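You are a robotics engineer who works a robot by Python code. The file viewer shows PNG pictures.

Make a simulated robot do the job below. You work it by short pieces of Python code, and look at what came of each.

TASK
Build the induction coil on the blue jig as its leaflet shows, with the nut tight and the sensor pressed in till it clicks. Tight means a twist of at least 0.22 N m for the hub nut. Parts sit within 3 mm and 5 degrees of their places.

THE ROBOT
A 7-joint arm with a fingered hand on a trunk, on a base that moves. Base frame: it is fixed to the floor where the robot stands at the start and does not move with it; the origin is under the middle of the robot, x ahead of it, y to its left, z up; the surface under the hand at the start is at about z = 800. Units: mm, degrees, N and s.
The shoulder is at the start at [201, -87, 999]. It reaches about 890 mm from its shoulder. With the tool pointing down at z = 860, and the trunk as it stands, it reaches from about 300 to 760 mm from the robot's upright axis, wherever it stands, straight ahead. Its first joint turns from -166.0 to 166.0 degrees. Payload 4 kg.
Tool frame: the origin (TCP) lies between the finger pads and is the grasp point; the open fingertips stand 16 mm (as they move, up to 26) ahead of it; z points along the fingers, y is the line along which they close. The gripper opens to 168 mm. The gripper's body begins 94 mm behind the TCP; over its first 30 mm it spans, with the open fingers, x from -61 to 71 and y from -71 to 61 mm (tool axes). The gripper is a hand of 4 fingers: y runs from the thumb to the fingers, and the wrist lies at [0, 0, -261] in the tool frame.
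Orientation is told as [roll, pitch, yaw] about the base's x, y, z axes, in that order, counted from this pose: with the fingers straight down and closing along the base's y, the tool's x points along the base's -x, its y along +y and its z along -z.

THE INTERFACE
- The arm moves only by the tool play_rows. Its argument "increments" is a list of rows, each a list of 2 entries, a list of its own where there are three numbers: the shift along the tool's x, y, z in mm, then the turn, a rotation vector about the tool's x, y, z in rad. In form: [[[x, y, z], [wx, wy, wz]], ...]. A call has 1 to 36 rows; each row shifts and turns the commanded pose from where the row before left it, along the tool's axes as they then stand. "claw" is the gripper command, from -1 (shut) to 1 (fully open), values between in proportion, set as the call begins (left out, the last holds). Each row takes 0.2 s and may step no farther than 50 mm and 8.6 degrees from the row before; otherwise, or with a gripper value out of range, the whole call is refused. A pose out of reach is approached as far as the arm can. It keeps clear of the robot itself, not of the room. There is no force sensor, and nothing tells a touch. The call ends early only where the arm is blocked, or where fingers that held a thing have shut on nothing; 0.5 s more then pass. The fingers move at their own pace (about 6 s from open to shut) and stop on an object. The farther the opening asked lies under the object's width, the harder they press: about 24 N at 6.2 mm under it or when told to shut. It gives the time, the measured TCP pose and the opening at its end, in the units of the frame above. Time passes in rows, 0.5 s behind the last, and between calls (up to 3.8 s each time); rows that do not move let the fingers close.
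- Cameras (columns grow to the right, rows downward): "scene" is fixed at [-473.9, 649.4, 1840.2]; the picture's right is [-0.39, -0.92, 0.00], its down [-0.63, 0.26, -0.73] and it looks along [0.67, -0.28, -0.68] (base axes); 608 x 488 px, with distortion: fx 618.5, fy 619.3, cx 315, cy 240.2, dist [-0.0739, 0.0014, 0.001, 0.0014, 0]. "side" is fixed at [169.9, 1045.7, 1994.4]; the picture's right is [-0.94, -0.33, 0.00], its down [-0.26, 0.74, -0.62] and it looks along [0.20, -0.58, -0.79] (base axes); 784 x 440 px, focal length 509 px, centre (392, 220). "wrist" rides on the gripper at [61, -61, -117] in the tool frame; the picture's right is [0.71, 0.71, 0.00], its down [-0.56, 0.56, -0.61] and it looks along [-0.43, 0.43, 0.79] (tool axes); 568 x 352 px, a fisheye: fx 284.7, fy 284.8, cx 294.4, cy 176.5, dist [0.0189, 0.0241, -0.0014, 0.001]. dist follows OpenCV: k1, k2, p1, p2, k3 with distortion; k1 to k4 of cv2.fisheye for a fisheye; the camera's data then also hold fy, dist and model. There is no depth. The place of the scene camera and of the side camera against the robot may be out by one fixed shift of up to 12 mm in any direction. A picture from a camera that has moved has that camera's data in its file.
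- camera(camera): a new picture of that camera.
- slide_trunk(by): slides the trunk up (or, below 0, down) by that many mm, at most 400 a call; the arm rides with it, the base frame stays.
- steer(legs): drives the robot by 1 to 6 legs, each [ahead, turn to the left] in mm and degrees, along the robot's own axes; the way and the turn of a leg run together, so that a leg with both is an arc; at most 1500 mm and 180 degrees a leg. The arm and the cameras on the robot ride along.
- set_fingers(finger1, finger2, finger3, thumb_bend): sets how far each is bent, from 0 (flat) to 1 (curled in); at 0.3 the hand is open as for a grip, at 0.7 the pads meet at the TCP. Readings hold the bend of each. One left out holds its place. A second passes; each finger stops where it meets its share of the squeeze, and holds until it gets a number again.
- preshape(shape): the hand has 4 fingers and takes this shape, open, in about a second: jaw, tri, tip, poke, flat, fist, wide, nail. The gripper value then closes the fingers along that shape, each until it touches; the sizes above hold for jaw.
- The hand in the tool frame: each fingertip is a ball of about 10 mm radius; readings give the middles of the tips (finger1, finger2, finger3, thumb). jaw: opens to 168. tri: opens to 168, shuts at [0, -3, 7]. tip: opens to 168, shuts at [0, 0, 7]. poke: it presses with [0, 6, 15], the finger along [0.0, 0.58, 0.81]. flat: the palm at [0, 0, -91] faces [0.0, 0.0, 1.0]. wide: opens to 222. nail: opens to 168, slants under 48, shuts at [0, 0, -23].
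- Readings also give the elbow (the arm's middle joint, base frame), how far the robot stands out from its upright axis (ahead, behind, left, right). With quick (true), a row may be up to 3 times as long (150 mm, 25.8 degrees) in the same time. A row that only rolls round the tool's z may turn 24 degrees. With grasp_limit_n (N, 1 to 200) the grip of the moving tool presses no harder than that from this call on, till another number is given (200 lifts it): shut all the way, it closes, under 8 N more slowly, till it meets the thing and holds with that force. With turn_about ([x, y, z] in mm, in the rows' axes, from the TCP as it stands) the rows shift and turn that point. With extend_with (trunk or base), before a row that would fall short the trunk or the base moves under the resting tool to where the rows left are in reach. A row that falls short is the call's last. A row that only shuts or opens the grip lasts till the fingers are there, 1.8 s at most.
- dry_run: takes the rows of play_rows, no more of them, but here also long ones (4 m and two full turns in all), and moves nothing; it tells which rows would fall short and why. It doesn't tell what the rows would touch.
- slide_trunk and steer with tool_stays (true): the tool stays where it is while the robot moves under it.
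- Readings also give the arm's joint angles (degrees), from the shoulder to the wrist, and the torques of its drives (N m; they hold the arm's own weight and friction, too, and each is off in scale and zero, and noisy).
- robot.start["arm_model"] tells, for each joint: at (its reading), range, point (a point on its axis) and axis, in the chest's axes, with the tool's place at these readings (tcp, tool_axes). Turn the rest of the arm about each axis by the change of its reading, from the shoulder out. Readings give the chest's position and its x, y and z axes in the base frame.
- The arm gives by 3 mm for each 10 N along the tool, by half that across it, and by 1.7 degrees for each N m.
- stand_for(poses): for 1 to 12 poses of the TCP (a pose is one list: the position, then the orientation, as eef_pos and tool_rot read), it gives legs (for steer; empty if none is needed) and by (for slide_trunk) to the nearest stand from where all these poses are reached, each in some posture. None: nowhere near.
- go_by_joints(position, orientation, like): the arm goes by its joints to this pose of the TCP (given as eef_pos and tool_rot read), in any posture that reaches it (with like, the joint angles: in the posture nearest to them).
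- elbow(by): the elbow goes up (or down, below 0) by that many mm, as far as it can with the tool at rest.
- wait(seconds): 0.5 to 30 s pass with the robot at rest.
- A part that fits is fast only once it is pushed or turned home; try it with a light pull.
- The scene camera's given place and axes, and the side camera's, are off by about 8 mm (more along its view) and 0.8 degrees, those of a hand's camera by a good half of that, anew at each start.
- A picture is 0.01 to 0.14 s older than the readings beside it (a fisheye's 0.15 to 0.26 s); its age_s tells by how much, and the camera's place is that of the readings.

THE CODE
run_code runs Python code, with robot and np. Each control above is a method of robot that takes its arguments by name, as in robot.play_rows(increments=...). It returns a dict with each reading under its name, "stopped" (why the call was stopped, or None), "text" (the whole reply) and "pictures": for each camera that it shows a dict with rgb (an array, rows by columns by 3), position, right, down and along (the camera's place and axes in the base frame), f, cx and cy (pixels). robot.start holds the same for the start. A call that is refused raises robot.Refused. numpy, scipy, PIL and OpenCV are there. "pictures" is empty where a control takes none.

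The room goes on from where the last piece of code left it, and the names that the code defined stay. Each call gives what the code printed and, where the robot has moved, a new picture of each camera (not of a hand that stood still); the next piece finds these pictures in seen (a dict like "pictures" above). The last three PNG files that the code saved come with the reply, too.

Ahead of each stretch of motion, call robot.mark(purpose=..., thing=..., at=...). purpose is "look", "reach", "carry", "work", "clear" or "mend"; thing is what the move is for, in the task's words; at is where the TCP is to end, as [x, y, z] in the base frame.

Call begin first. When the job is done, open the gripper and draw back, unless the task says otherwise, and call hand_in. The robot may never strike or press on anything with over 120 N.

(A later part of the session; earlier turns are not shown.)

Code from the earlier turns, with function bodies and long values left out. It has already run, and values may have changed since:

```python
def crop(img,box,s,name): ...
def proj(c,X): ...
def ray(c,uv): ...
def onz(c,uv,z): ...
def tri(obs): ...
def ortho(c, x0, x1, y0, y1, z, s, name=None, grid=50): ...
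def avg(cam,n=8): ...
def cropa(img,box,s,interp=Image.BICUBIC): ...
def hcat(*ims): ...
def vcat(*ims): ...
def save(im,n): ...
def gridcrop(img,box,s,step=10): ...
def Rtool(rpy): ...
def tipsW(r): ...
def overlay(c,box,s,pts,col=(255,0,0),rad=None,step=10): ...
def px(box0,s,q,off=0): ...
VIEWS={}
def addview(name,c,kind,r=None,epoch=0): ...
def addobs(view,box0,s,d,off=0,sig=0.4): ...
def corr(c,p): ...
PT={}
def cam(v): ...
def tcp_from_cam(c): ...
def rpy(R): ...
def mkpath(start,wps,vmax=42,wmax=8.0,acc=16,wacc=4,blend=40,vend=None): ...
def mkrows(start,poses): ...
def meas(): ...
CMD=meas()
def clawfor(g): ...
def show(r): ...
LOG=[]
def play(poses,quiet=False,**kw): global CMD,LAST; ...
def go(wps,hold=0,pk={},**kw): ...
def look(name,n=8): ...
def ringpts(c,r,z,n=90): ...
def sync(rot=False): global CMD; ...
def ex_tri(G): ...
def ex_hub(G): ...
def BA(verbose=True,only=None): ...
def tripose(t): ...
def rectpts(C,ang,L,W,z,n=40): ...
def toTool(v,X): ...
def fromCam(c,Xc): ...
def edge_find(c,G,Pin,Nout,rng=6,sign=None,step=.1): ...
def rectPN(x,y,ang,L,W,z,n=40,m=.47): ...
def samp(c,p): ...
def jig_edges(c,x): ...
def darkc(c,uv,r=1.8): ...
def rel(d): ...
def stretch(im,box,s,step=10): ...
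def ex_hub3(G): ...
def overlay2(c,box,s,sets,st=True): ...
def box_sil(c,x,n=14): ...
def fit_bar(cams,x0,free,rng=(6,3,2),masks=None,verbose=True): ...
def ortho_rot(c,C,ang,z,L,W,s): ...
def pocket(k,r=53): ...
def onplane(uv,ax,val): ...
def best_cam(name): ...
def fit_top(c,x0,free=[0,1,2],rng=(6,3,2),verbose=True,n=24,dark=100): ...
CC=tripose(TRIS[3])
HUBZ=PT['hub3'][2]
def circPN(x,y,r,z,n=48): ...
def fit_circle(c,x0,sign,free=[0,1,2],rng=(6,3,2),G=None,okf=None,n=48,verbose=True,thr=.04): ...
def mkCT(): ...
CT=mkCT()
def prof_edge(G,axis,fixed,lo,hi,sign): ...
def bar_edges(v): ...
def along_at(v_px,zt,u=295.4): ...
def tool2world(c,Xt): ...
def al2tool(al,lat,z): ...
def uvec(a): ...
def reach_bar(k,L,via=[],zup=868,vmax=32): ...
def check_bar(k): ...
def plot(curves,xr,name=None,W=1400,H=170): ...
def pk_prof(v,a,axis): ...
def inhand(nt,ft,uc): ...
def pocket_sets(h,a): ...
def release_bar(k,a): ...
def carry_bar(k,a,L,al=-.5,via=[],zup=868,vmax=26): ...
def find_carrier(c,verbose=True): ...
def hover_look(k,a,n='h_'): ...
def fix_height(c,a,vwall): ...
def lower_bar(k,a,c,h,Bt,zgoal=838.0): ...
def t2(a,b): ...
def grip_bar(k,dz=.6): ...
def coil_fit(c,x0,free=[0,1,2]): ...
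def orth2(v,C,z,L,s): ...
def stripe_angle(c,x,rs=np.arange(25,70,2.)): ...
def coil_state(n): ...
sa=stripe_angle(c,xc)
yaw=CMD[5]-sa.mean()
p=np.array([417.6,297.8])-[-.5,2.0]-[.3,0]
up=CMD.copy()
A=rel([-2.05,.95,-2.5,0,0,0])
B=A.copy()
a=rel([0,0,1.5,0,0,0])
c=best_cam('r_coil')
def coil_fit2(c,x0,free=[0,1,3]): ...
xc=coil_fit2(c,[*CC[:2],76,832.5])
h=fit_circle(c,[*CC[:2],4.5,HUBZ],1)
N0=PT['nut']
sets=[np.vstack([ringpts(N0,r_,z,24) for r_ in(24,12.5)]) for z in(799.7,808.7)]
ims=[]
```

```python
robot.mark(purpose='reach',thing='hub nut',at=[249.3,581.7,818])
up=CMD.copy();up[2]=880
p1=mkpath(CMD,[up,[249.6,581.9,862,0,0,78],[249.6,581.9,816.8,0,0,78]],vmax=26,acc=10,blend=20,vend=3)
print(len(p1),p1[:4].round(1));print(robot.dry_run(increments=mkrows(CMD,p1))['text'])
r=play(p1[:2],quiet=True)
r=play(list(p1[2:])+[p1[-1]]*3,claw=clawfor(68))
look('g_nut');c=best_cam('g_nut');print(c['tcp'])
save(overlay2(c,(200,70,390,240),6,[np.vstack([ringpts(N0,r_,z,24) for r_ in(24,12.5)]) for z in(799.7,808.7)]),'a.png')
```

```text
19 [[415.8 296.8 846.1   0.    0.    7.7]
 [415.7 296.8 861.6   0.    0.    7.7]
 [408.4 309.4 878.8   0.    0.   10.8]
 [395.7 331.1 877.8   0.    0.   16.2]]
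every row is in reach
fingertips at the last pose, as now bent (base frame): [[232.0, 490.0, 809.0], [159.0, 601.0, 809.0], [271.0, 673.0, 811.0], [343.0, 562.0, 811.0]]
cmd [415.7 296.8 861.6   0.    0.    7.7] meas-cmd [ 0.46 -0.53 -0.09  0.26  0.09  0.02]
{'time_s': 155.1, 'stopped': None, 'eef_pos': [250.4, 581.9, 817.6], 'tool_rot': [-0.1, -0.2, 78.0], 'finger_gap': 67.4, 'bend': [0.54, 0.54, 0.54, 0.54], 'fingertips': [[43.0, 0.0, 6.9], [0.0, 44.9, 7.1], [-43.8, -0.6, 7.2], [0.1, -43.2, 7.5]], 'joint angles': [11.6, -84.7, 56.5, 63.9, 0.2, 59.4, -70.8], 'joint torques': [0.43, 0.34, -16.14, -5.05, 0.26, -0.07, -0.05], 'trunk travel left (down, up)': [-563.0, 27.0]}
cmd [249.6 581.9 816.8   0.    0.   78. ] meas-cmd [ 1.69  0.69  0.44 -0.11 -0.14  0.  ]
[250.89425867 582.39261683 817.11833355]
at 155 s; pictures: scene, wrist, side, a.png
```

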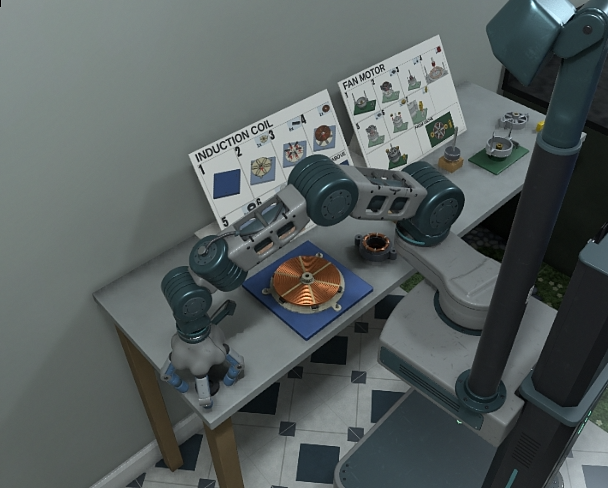

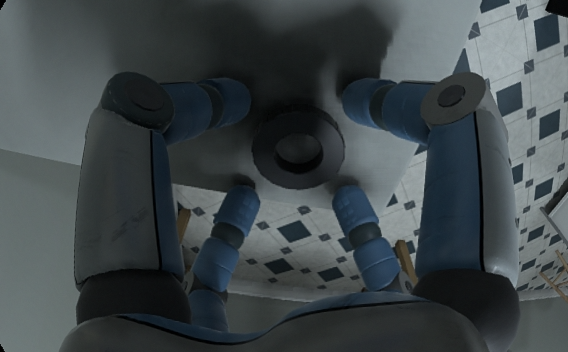

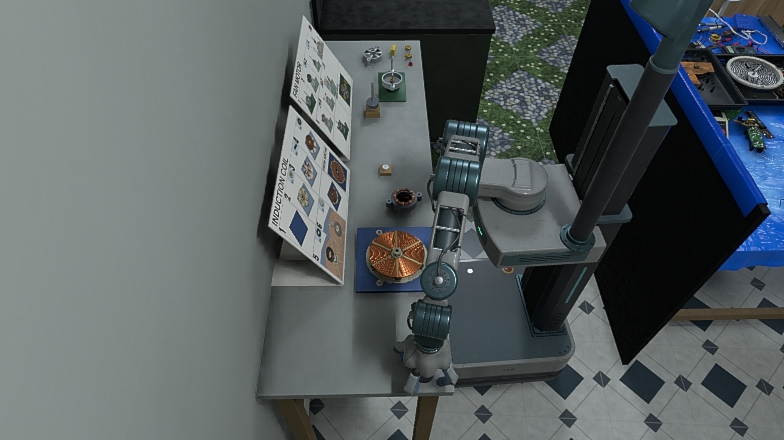

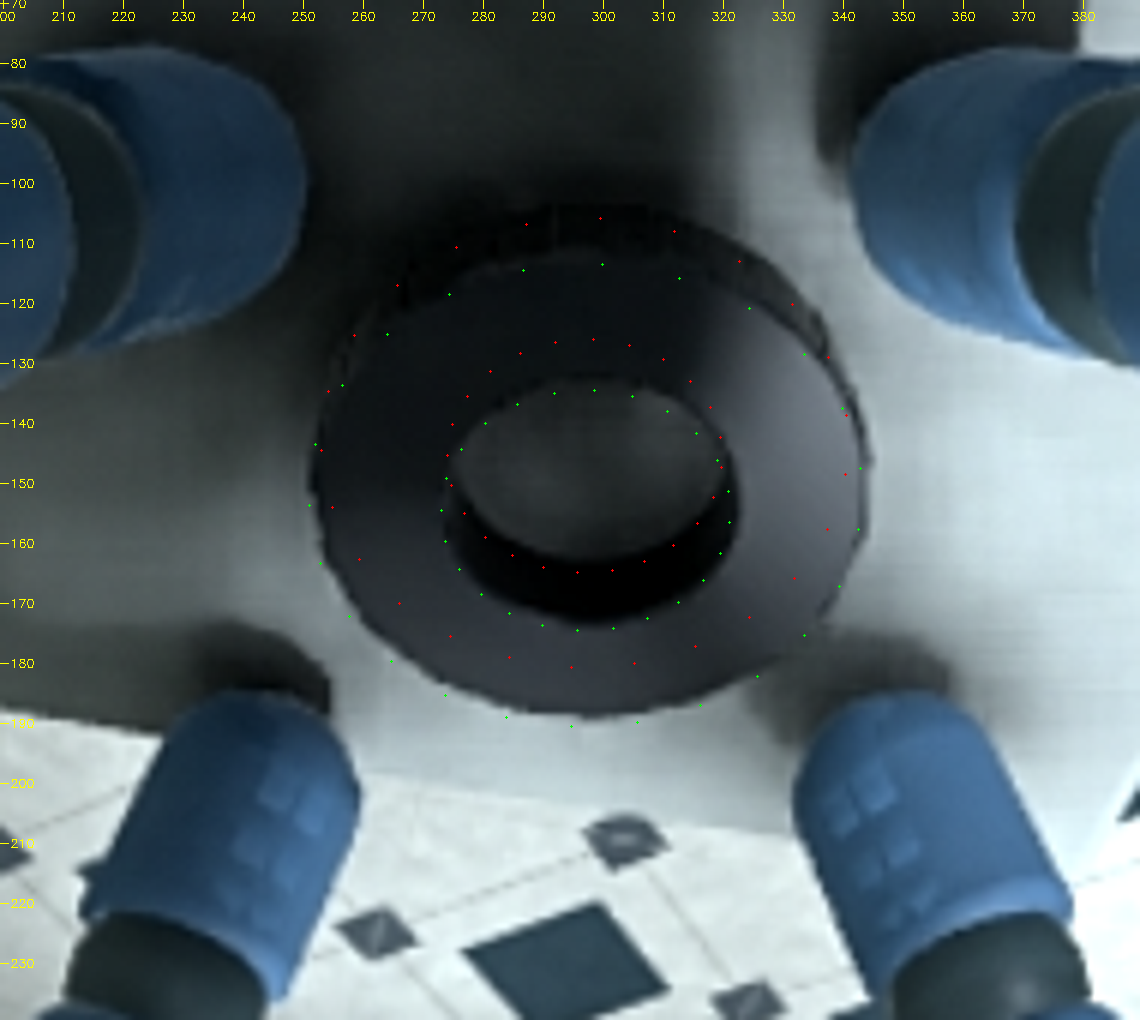

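```python
a=rel([-.8,-.8,1.4,0,0,0])
r=play([a,a,a],claw=-1,grasp_limit_n=12)
look('c_nut');c=best_cam('c_nut');print(c['tcp'])
save(stretch(c['rgb'],(220,80,370,220),7),'a.png')
```

```text
{'time_s': 156.2, 'stopped': None, 'eef_pos': [249.4, 580.7, 818.5], 'tool_rot': [-0.1, -0.3, 78.0], 'finger_gap': 40.9, 'bend': [0.59, 0.58, 0.59, 0.61], 'fingertips': [[32.3, 0.7, 7.9], [-0.5, 33.9, 6.9], [-31.7, 0.7, 7.1], [-0.4, -30.2, 6.1]], 'joint angles': [11.9, -85.2, 56.3, 64.2, 0.4, 59.3, -70.8], 'joint torques': [0.84, -0.23, -17.65, -5.37, 0.02, 0.05, 0.0], 'trunk travel left (down, up)': [-563.0, 27.0]}
cmd [248.8 581.1 818.2   0.    0.   78. ] meas-cmd [ 1.78 -0.32  0.3  -0.27 -0.18 -0.12]
[250.03776132 580.89226195 818.20246017]
at 156 s; pictures: scene, wrist, side, a.png
```

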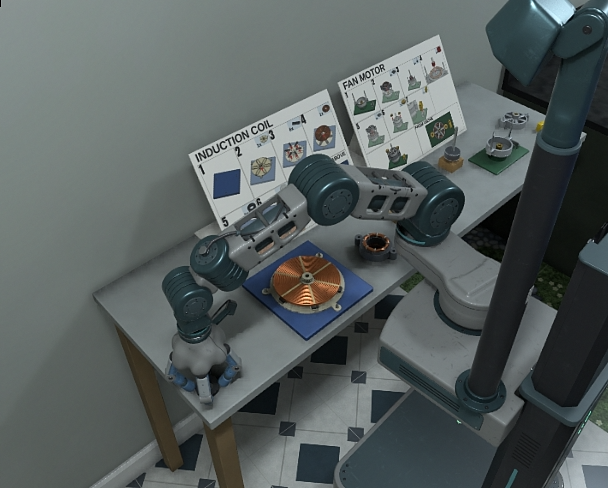

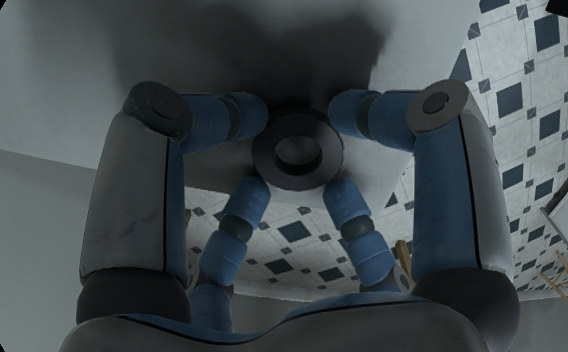

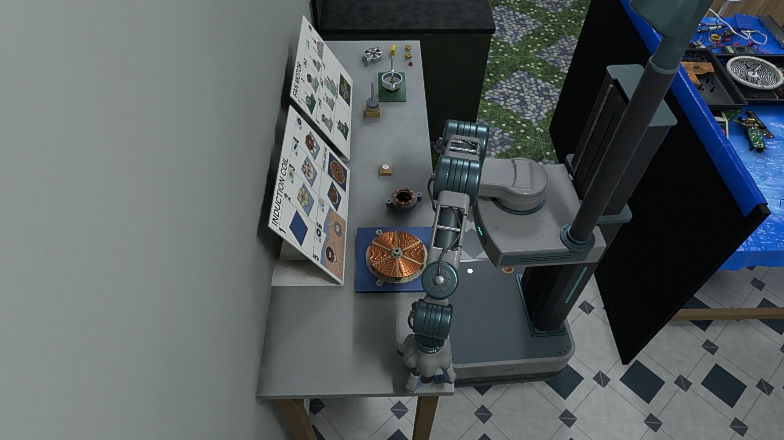

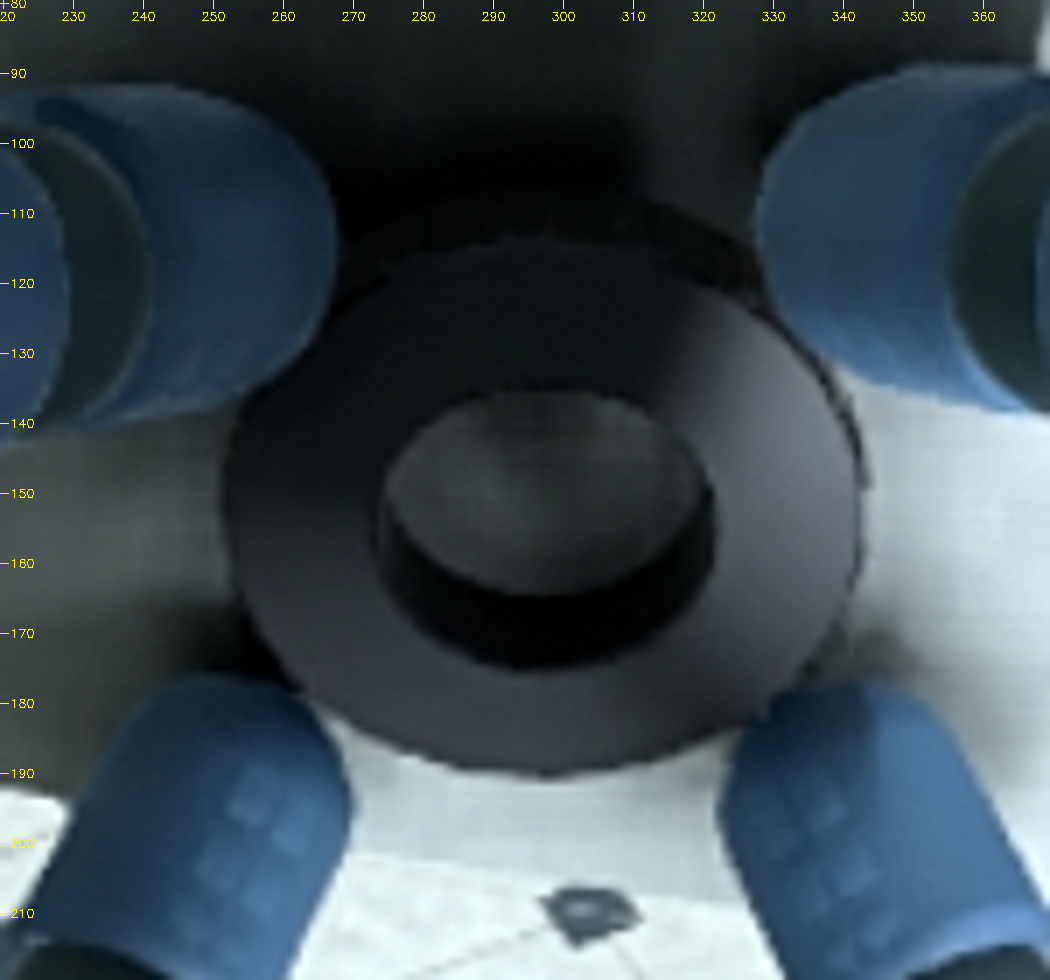

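```python
def nut_in_hand(v,zt=8.5,x0=None):
    c=dict(CT,rgb=VIEWS[v]['c']['rgb']);G=np.log(np.asarray(c['rgb'],float).mean(2)+6)
    return fit_circle(c,[*(x0 if x0 is not None else (0.3,2)),12.7,zt],None,G=G,rng=(3,2,1.5),thr=.05)
nh=nut_in_hand('c_nut');print(along_at(135.3,8.5,297.5),along_at(175.3,8.5,297.5))
yaw=140;off=(Rtool([0,0,yaw])@[nh[0],nh[1],0])[:2];p=np.array([417.3,297.8])-off
robot.mark(purpose='carry',thing='hub nut',at=[float(p[0]),float(p[1]),860])
s=CMD.copy();pre=[s+[0,0,z,0,0,0] for z in(3,10)];up=s.copy();up[2]=872
ps=pre+list(mkpath(pre[-1],[up,[p[0],p[1],886,0,0,yaw],[p[0],p[1],866,0,0,yaw]],vmax=28,acc=9,blend=18,vend=3))
print(robot.dry_run(increments=mkrows(CMD,np.array(ps)))['text'])
r=play(ps+[ps[-1]]*3);print([l for l in r['text'].split('\n') if 'allow' in l])
look('h_nut');c=best_cam('h_nut');print(c['tcp']);nh=nut_in_hand('h_nut');xc=coil_fit2(c,[*CC[:2],76,833],[0,1,3])
h=fit_circle(c,[*xc[:2],4.5,HUBZ],1,free=[0,1],rng=(3,2))
save(overlay2(c,(220,80,370,220),7,[ringpts(h,4.5,HUBZ,24),ringpts(tool2world(c,[*nh[:2],8.5]),nh[2],c['tcp'][2]-8.5,24)]),'a.png')
```

```text
circle [ 0.84  1.76 12.65  8.5 ] mad 0.19 47 of 48
[-11.71309351   1.86010082] [13.33320315  1.96908328]
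every row is in reach
fingertips at the last pose, as now bent (base frame): [[444.0, 279.0, 859.0], [398.0, 273.0, 859.0], [395.0, 320.0, 859.0], [439.0, 322.0, 859.0]]
{'time_s': 161.4, 'stopped': None, 'eef_pos': [419.6, 299.8, 865.4], 'tool_rot': [0.1, 0.1, 139.8], 'finger_gap': 42.5, 'bend': [0.6, 0.59, 0.6, 0.6], 'fingertips': [[31.4, 0.3, 5.7], [0.7, 31.3, 6.3], [-30.8, 0.4, 5.7], [0.4, -28.5, 6.1]], 'joint angles': [59.1, -104.2, 24.9, 109.6, 0.0, 45.5, -160.3], 'joint torques': [0.0, -0.11, -13.14, -5.48, 0.02, -0.04, -0.03], 'trunk travel left (down, up)': [-563.0, 27.0]}
cmd [417.8 299.7 866.    0.    0.  140. ] meas-cmd [ 2.81  0.63 -0.31 -0.14  0.06 -0.26]
["joints allow a turn about the tool's z of: [340.0, -10.0]"]
[420.15282853 300.2077677  865.24390637]
circle [ 1.16  2.93 12.75  8.5 ] mad 0.22 48 of 48
circle [418.   298.02  76.   833.27] mad 0.34 60 of 180
circle [417.37 296.96   4.5  843.49] mad 0.27 48 of 48
at 161 s; pictures: scene, wrist, side, a.png
```

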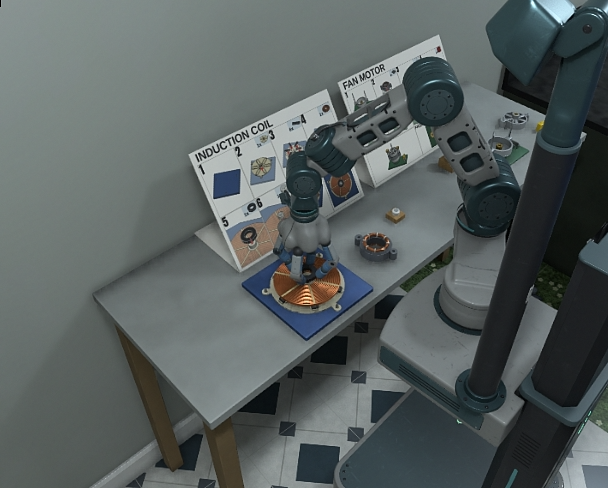

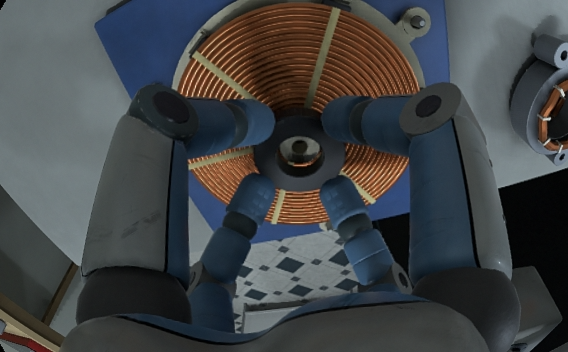

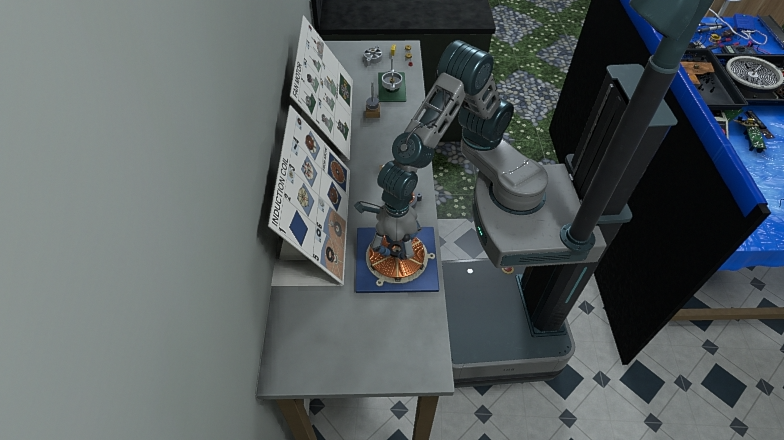

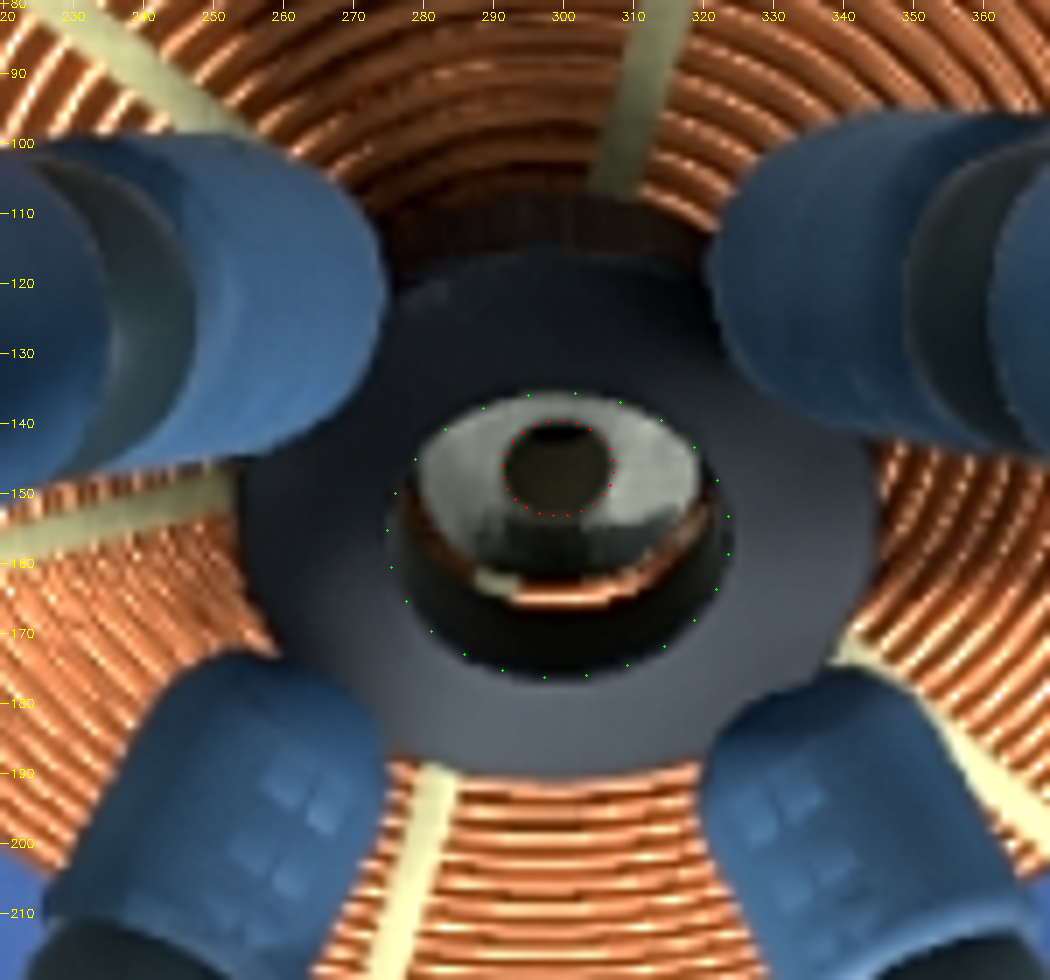

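```python
Nw=tool2world(c,[*nh[:2],8.5]);print(Nw,h[:2]-Nw[:2])
A=rel([-1.55,-.1,-1,0,0,0]);B=A.copy();B[2]=859.5
r=go([A,B],pk=dict(vmax=2,acc=2,blend=.5),hold=3)
def nut_look(n,name='a.png'):
    look(n);c=best_cam(n);print('tcp',c['tcp'].round(2));nh=nut_in_hand(n,x0=NH[:2]);xc=coil_fit2(c,[*CC[:2],76,833],[0,1,3])
    h=fit_circle(c,[*xc[:2],4.5,HUBZ],1,free=[0,1],rng=(4,3,2));Nw=tool2world(c,[*nh[:2],8.5]);print('hub-nut',(h[:2]-Nw[:2]).round(2),'stripes',stripe_angle(c,xc,np.arange(45,70,2.)))
    save(overlay2(c,(220,80,370,220),7,[ringpts(h,4.5,HUBZ,24),ringpts(Nw,nh[2],Nw[2],24)]),name);return c,nh,h
NH=nh
c,nh,h=nut_look('l_nut')
```

```text
[419.16504954 297.2355279  856.73798141] [-1.79551763 -0.27936934]
{'time_s': 163.5, 'stopped': None, 'eef_pos': [418.2, 298.4, 859.3], 'tool_rot': [-0.1, 0.0, 140.3], 'finger_gap': 41.7, 'bend': [0.6, 0.59, 0.61, 0.61], 'fingertips': [[30.7, 0.2, 6.0], [0.7, 31.3, 6.3], [-30.8, 0.4, 5.7], [-0.2, -27.3, 7.2]], 'joint angles': [59.0, -104.5, 25.5, 110.2, 0.0, 44.1, -160.5], 'joint torques': [-0.34, -0.76, -13.51, -5.52, -0.25, -0.09, -0.01], 'trunk travel left (down, up)': [-563.0, 27.0]}
cmd [416.2 299.6 859.5   0.    0.  140. ] meas-cmd [ 2.78  0.45 -0.97 -0.24  0.01  0.2 ]
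tcp [418.66 299.37 858.62]
circle [ 1.66  2.75 12.56  8.5 ] mad 0.20 48 of 48
circle [418.26 297.52  76.   833.34] mad 0.32 53 of 180
circle [417.59 296.45   4.5  843.49] mad 0.25 48 of 48
hub-nut [-0.6   0.23] stripes [ 0.09 -7.   -7.12 -4.54  7.2  -0.43]
at 164 s; pictures: scene, wrist, side, a.png
```

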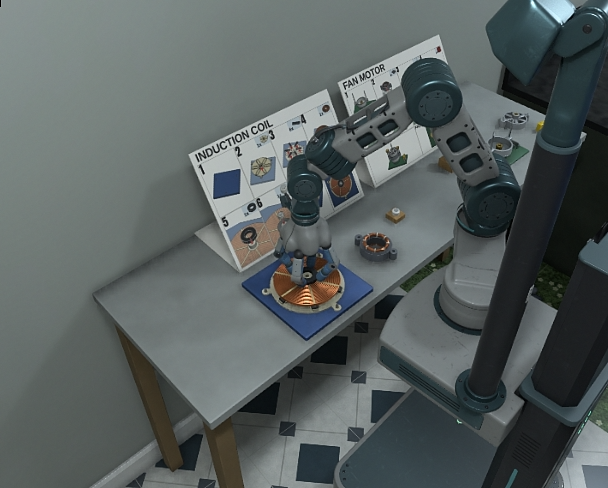

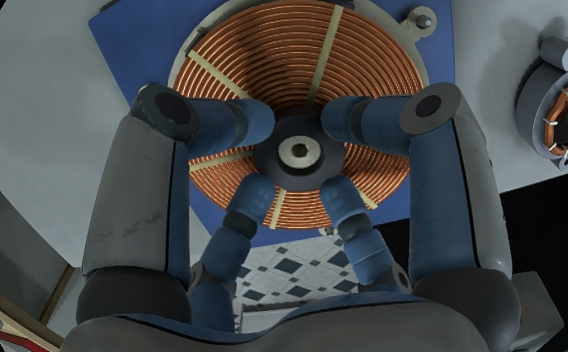

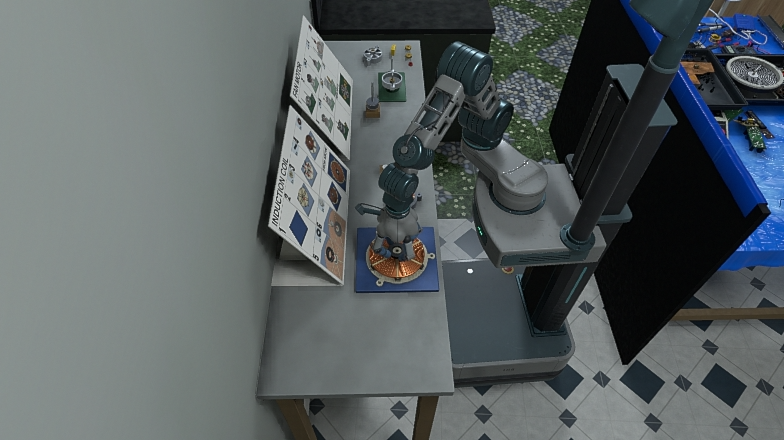

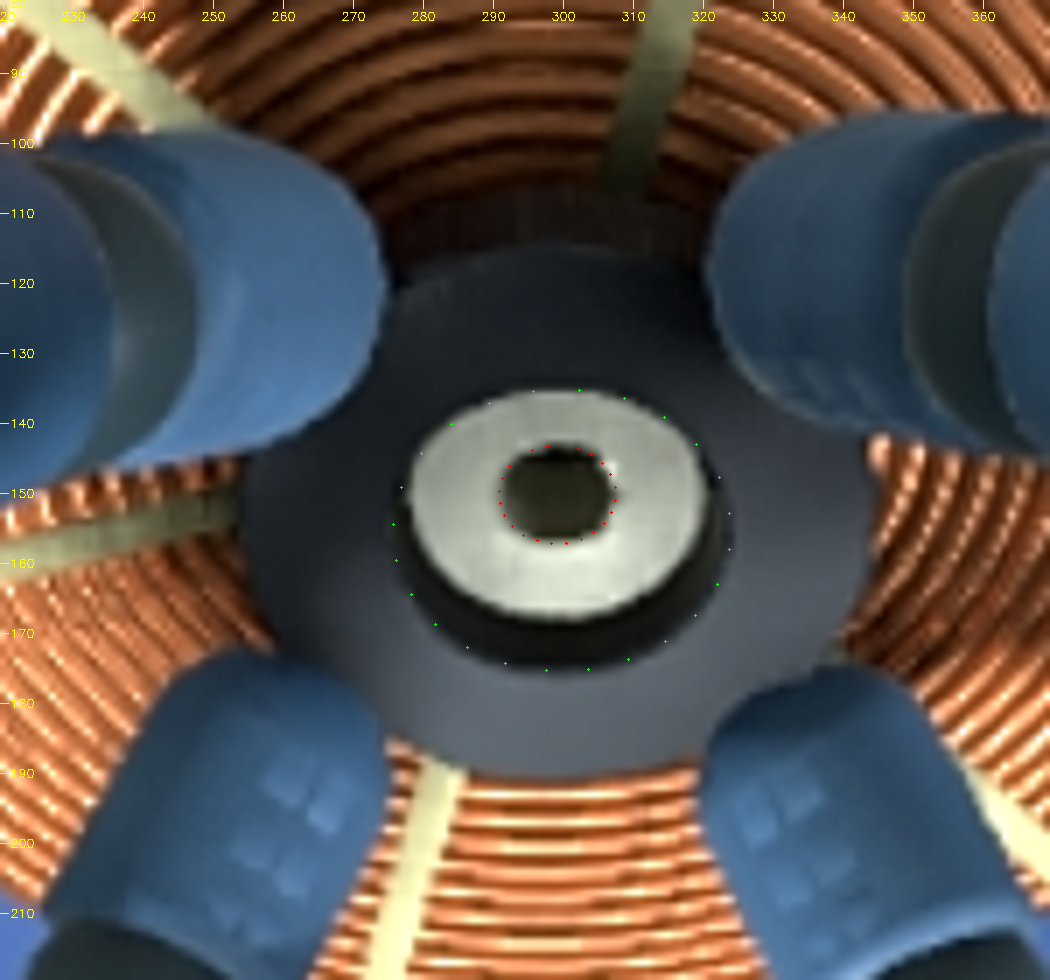

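```python
c=look('n_on0');c=best_cam('n_on0');print(c['tcp'])
from PIL import Image
im=Image.fromarray(np.asarray(c['rgb']).astype(np.uint8)).resize((1420,880),Image.LANCZOS);im.save('b.png')
nh=nut_in_hand('n_on0',x0=NH[:2]);print(nh,NH)
xc=coil_fit2(c,[*CC[:2],76,833],[0,1,3]);print(xc, stripe_angle(c,xc,np.arange(45,70,2.)))
Nw=tool2world(c,[*nh[:2],8.5]);print(Nw)
save(overlay2(c,(220,80,370,220),7,[ringpts(Nw,nh[2],Nw[2],24)]),'a.png')
for l in LOG[-6:]: print(l[0].round(1),l[2]['joint torques'],l[2]['eef_pos'])
```

```text
[418.65949831 299.37034257 858.61713702]
circle [ 1.65  2.75 12.57  8.5 ] mad 0.20 48 of 48
[ 1.64815515  2.75243572 12.56548945  8.5       ] [ 1.15834284  2.92727144 12.74760313  8.5       ]
circle [418.26 297.49  76.   833.33] mad 0.32 52 of 180
[418.26097533 297.48788222  76.         833.32761065] [ 0.11 -7.   -7.14 -4.54  7.34 -0.4 ]
[418.18778277 296.22647367 850.10620931]
[415.8 296.8 840.3   0.    0.    7.7] [0.31, -0.34, -13.68, -5.05, -0.04, 0.02, -0.04] [415.8, 294.5, 840.7]
[415.7 296.8 861.6   0.    0.    7.7] [-0.3, -0.15, -13.05, -5.45, -0.05, 0.11, -0.05] [415.8, 295.3, 861.6]
[249.6 581.9 816.8   0.    0.   78. ] [0.43, 0.34, -16.14, -5.05, 0.26, -0.07, -0.05] [250.4, 581.9, 817.6]
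[248.8 581.1 818.2   0.    0.   78. ] [0.84, -0.23, -17.65, -5.37, 0.02, 0.05, 0.0] [249.4, 580.7, 818.5]
[417.8 299.7 866.    0.    0.  140. ] [0.0, -0.11, -13.14, -5.48, 0.02, -0.04, -0.03] [419.6, 299.8, 865.4]
[416.2 299.6 859.5   0.    0.  140. ] [-0.34, -0.76, -13.51, -5.52, -0.25, -0.09, -0.01] [418.2, 298.4, 859.3]
at 164 s; pictures: b.png, a.png
```

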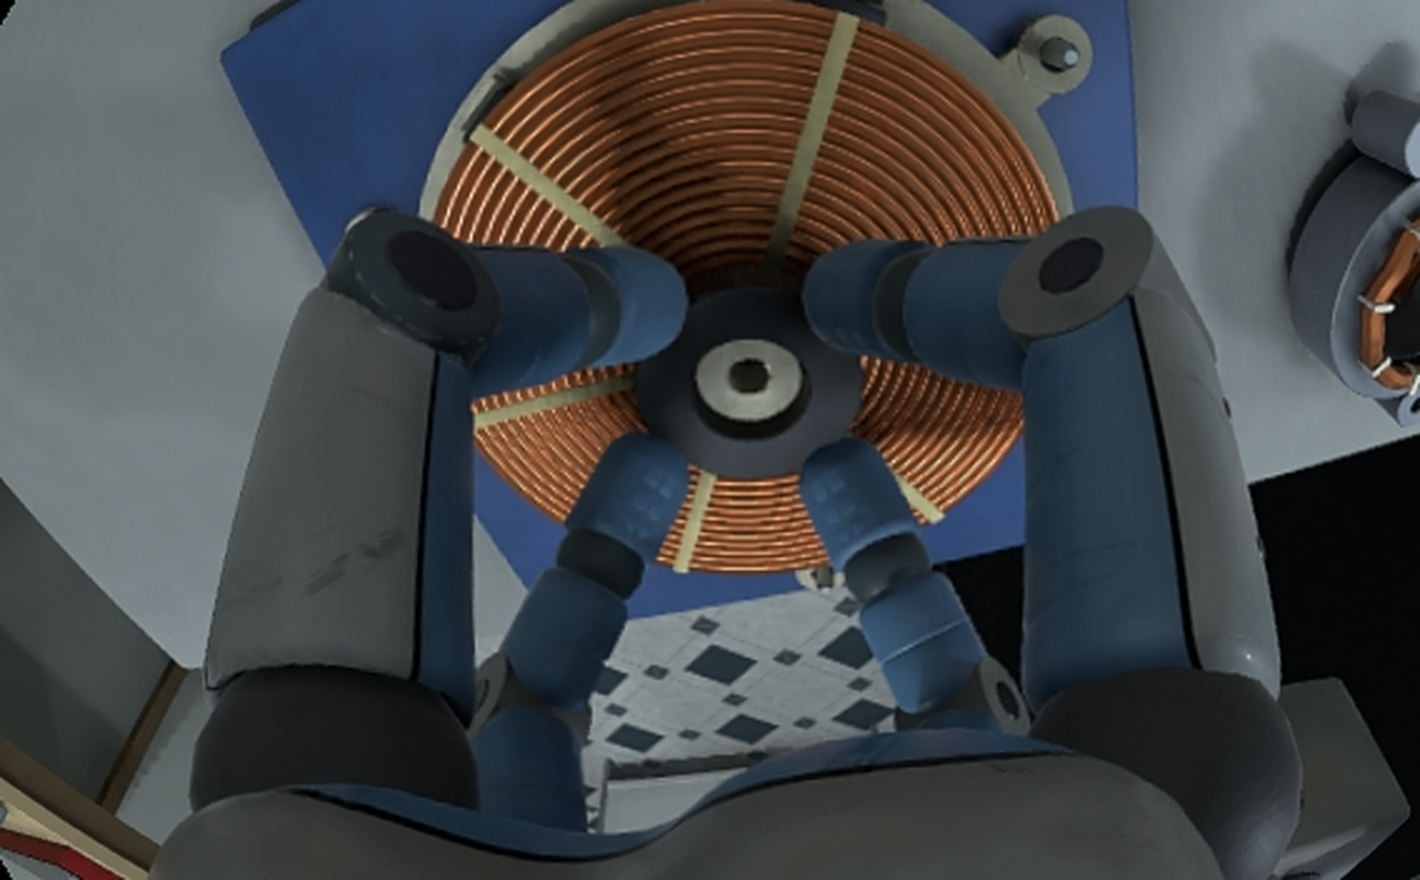

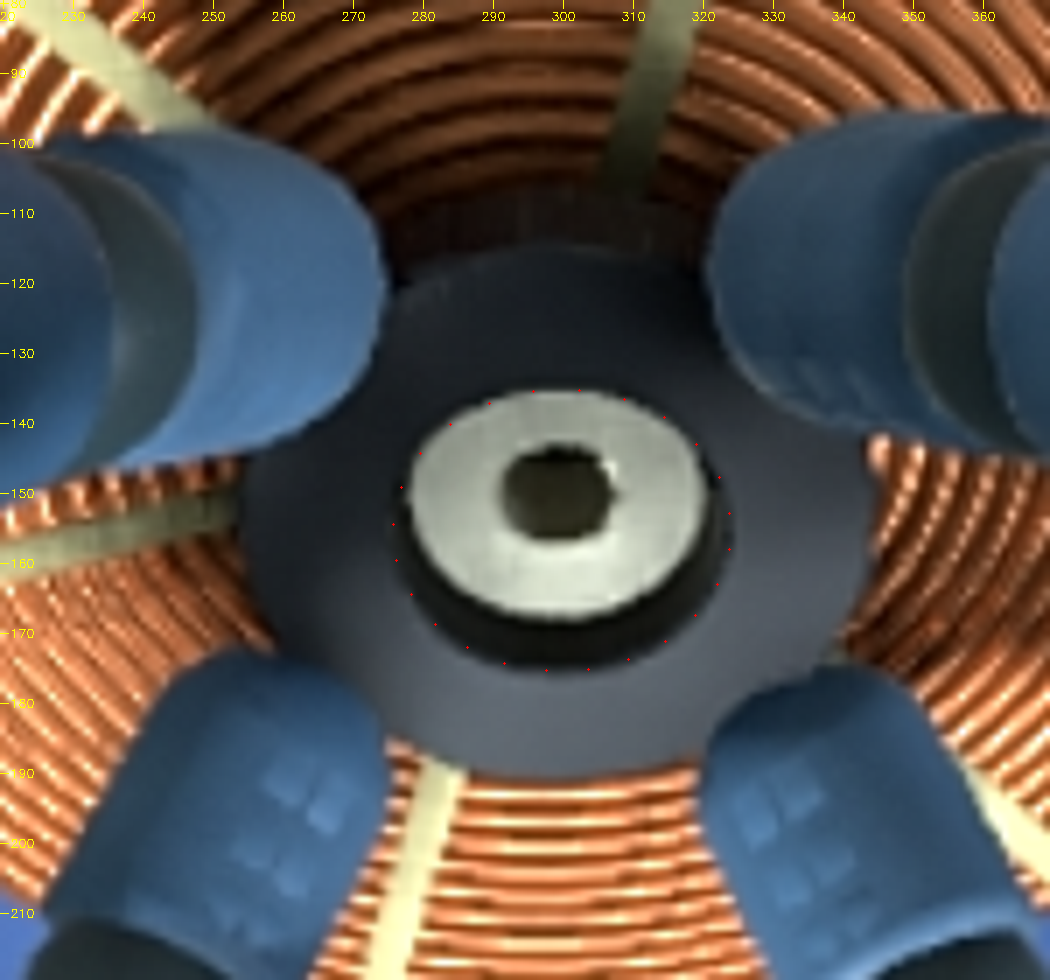

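```python
robot.mark(purpose='carry',thing='hub nut',at=[416.4,299.8,857.0])
r=play([rel([.1,.1,-1.25,0,0,0]),rel([.2,.2,-2.5,0,0,0])]+[rel([.2,.2,-2.5,0,0,0])]*2)
def nutfit(n):
    look(n);c=best_cam(n)
    ct=dict(CT,rgb=VIEWS[n]['c']['rgb']);G=np.log(np.asarray(ct['rgb'],float).mean(2)+6)
    nh=nut_in_hand(n,x0=NH[:2])
    xc=coil_fit2(c,[*CC[:2],76,833],[0,1,3]);h=fit_circle(c,[*xc[:2],4.5,HUBZ],1,free=[0,1],rng=(4,3,2))
    Nw=tool2world(c,[*nh[:2],8.5]);print('tcp',c['tcp'].round(2),'nut',Nw.round(2),'stripes',stripe_angle(c,xc,np.arange(45,70,2.)))
    save(overlay2(c,(220,80,370,220),6,[ringpts(h,4.5,HUBZ,24),ringpts(Nw,nh[2],Nw[2],24)]),'a.png');return c,nh,h
c,nh,h=nutfit('n_on1')
```

```text
{'time_s': 164.9, 'stopped': None, 'eef_pos': [418.3, 298.5, 858.8], 'tool_rot': [-0.1, 0.0, 140.3], 'finger_gap': 41.8, 'bend': [0.6, 0.59, 0.61, 0.61], 'fingertips': [[30.7, 0.2, 6.0], [0.7, 31.3, 6.3], [-30.8, 0.4, 5.7], [-0.2, -27.3, 7.2]], 'joint angles': [59.0, -104.4, 25.6, 110.2, -0.1, 44.0, -160.6], 'joint torques': [-0.28, -0.63, -11.62, -4.47, -0.16, -0.24, -0.01], 'trunk travel left (down, up)': [-563.0, 27.0]}
cmd [416.4 299.8 857.    0.    0.  140. ] meas-cmd [ 2.57  0.22  1.04 -0.27 -0.03  0.22]
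circle [ 1.43  3.01 12.66  8.5 ] mad 0.31 48 of 48
circle [418.31 297.57  76.   833.39] mad 0.35 53 of 180
circle [417.48 296.58   4.5  843.49] mad 0.20 48 of 48
tcp [418.7  299.4  858.12] nut [417.91 296.21 849.6 ] stripes [ 0.07 -7.04 -7.11 -4.53  7.52 -0.5 ]
at 165 s; pictures: scene, wrist, side, a.png
```

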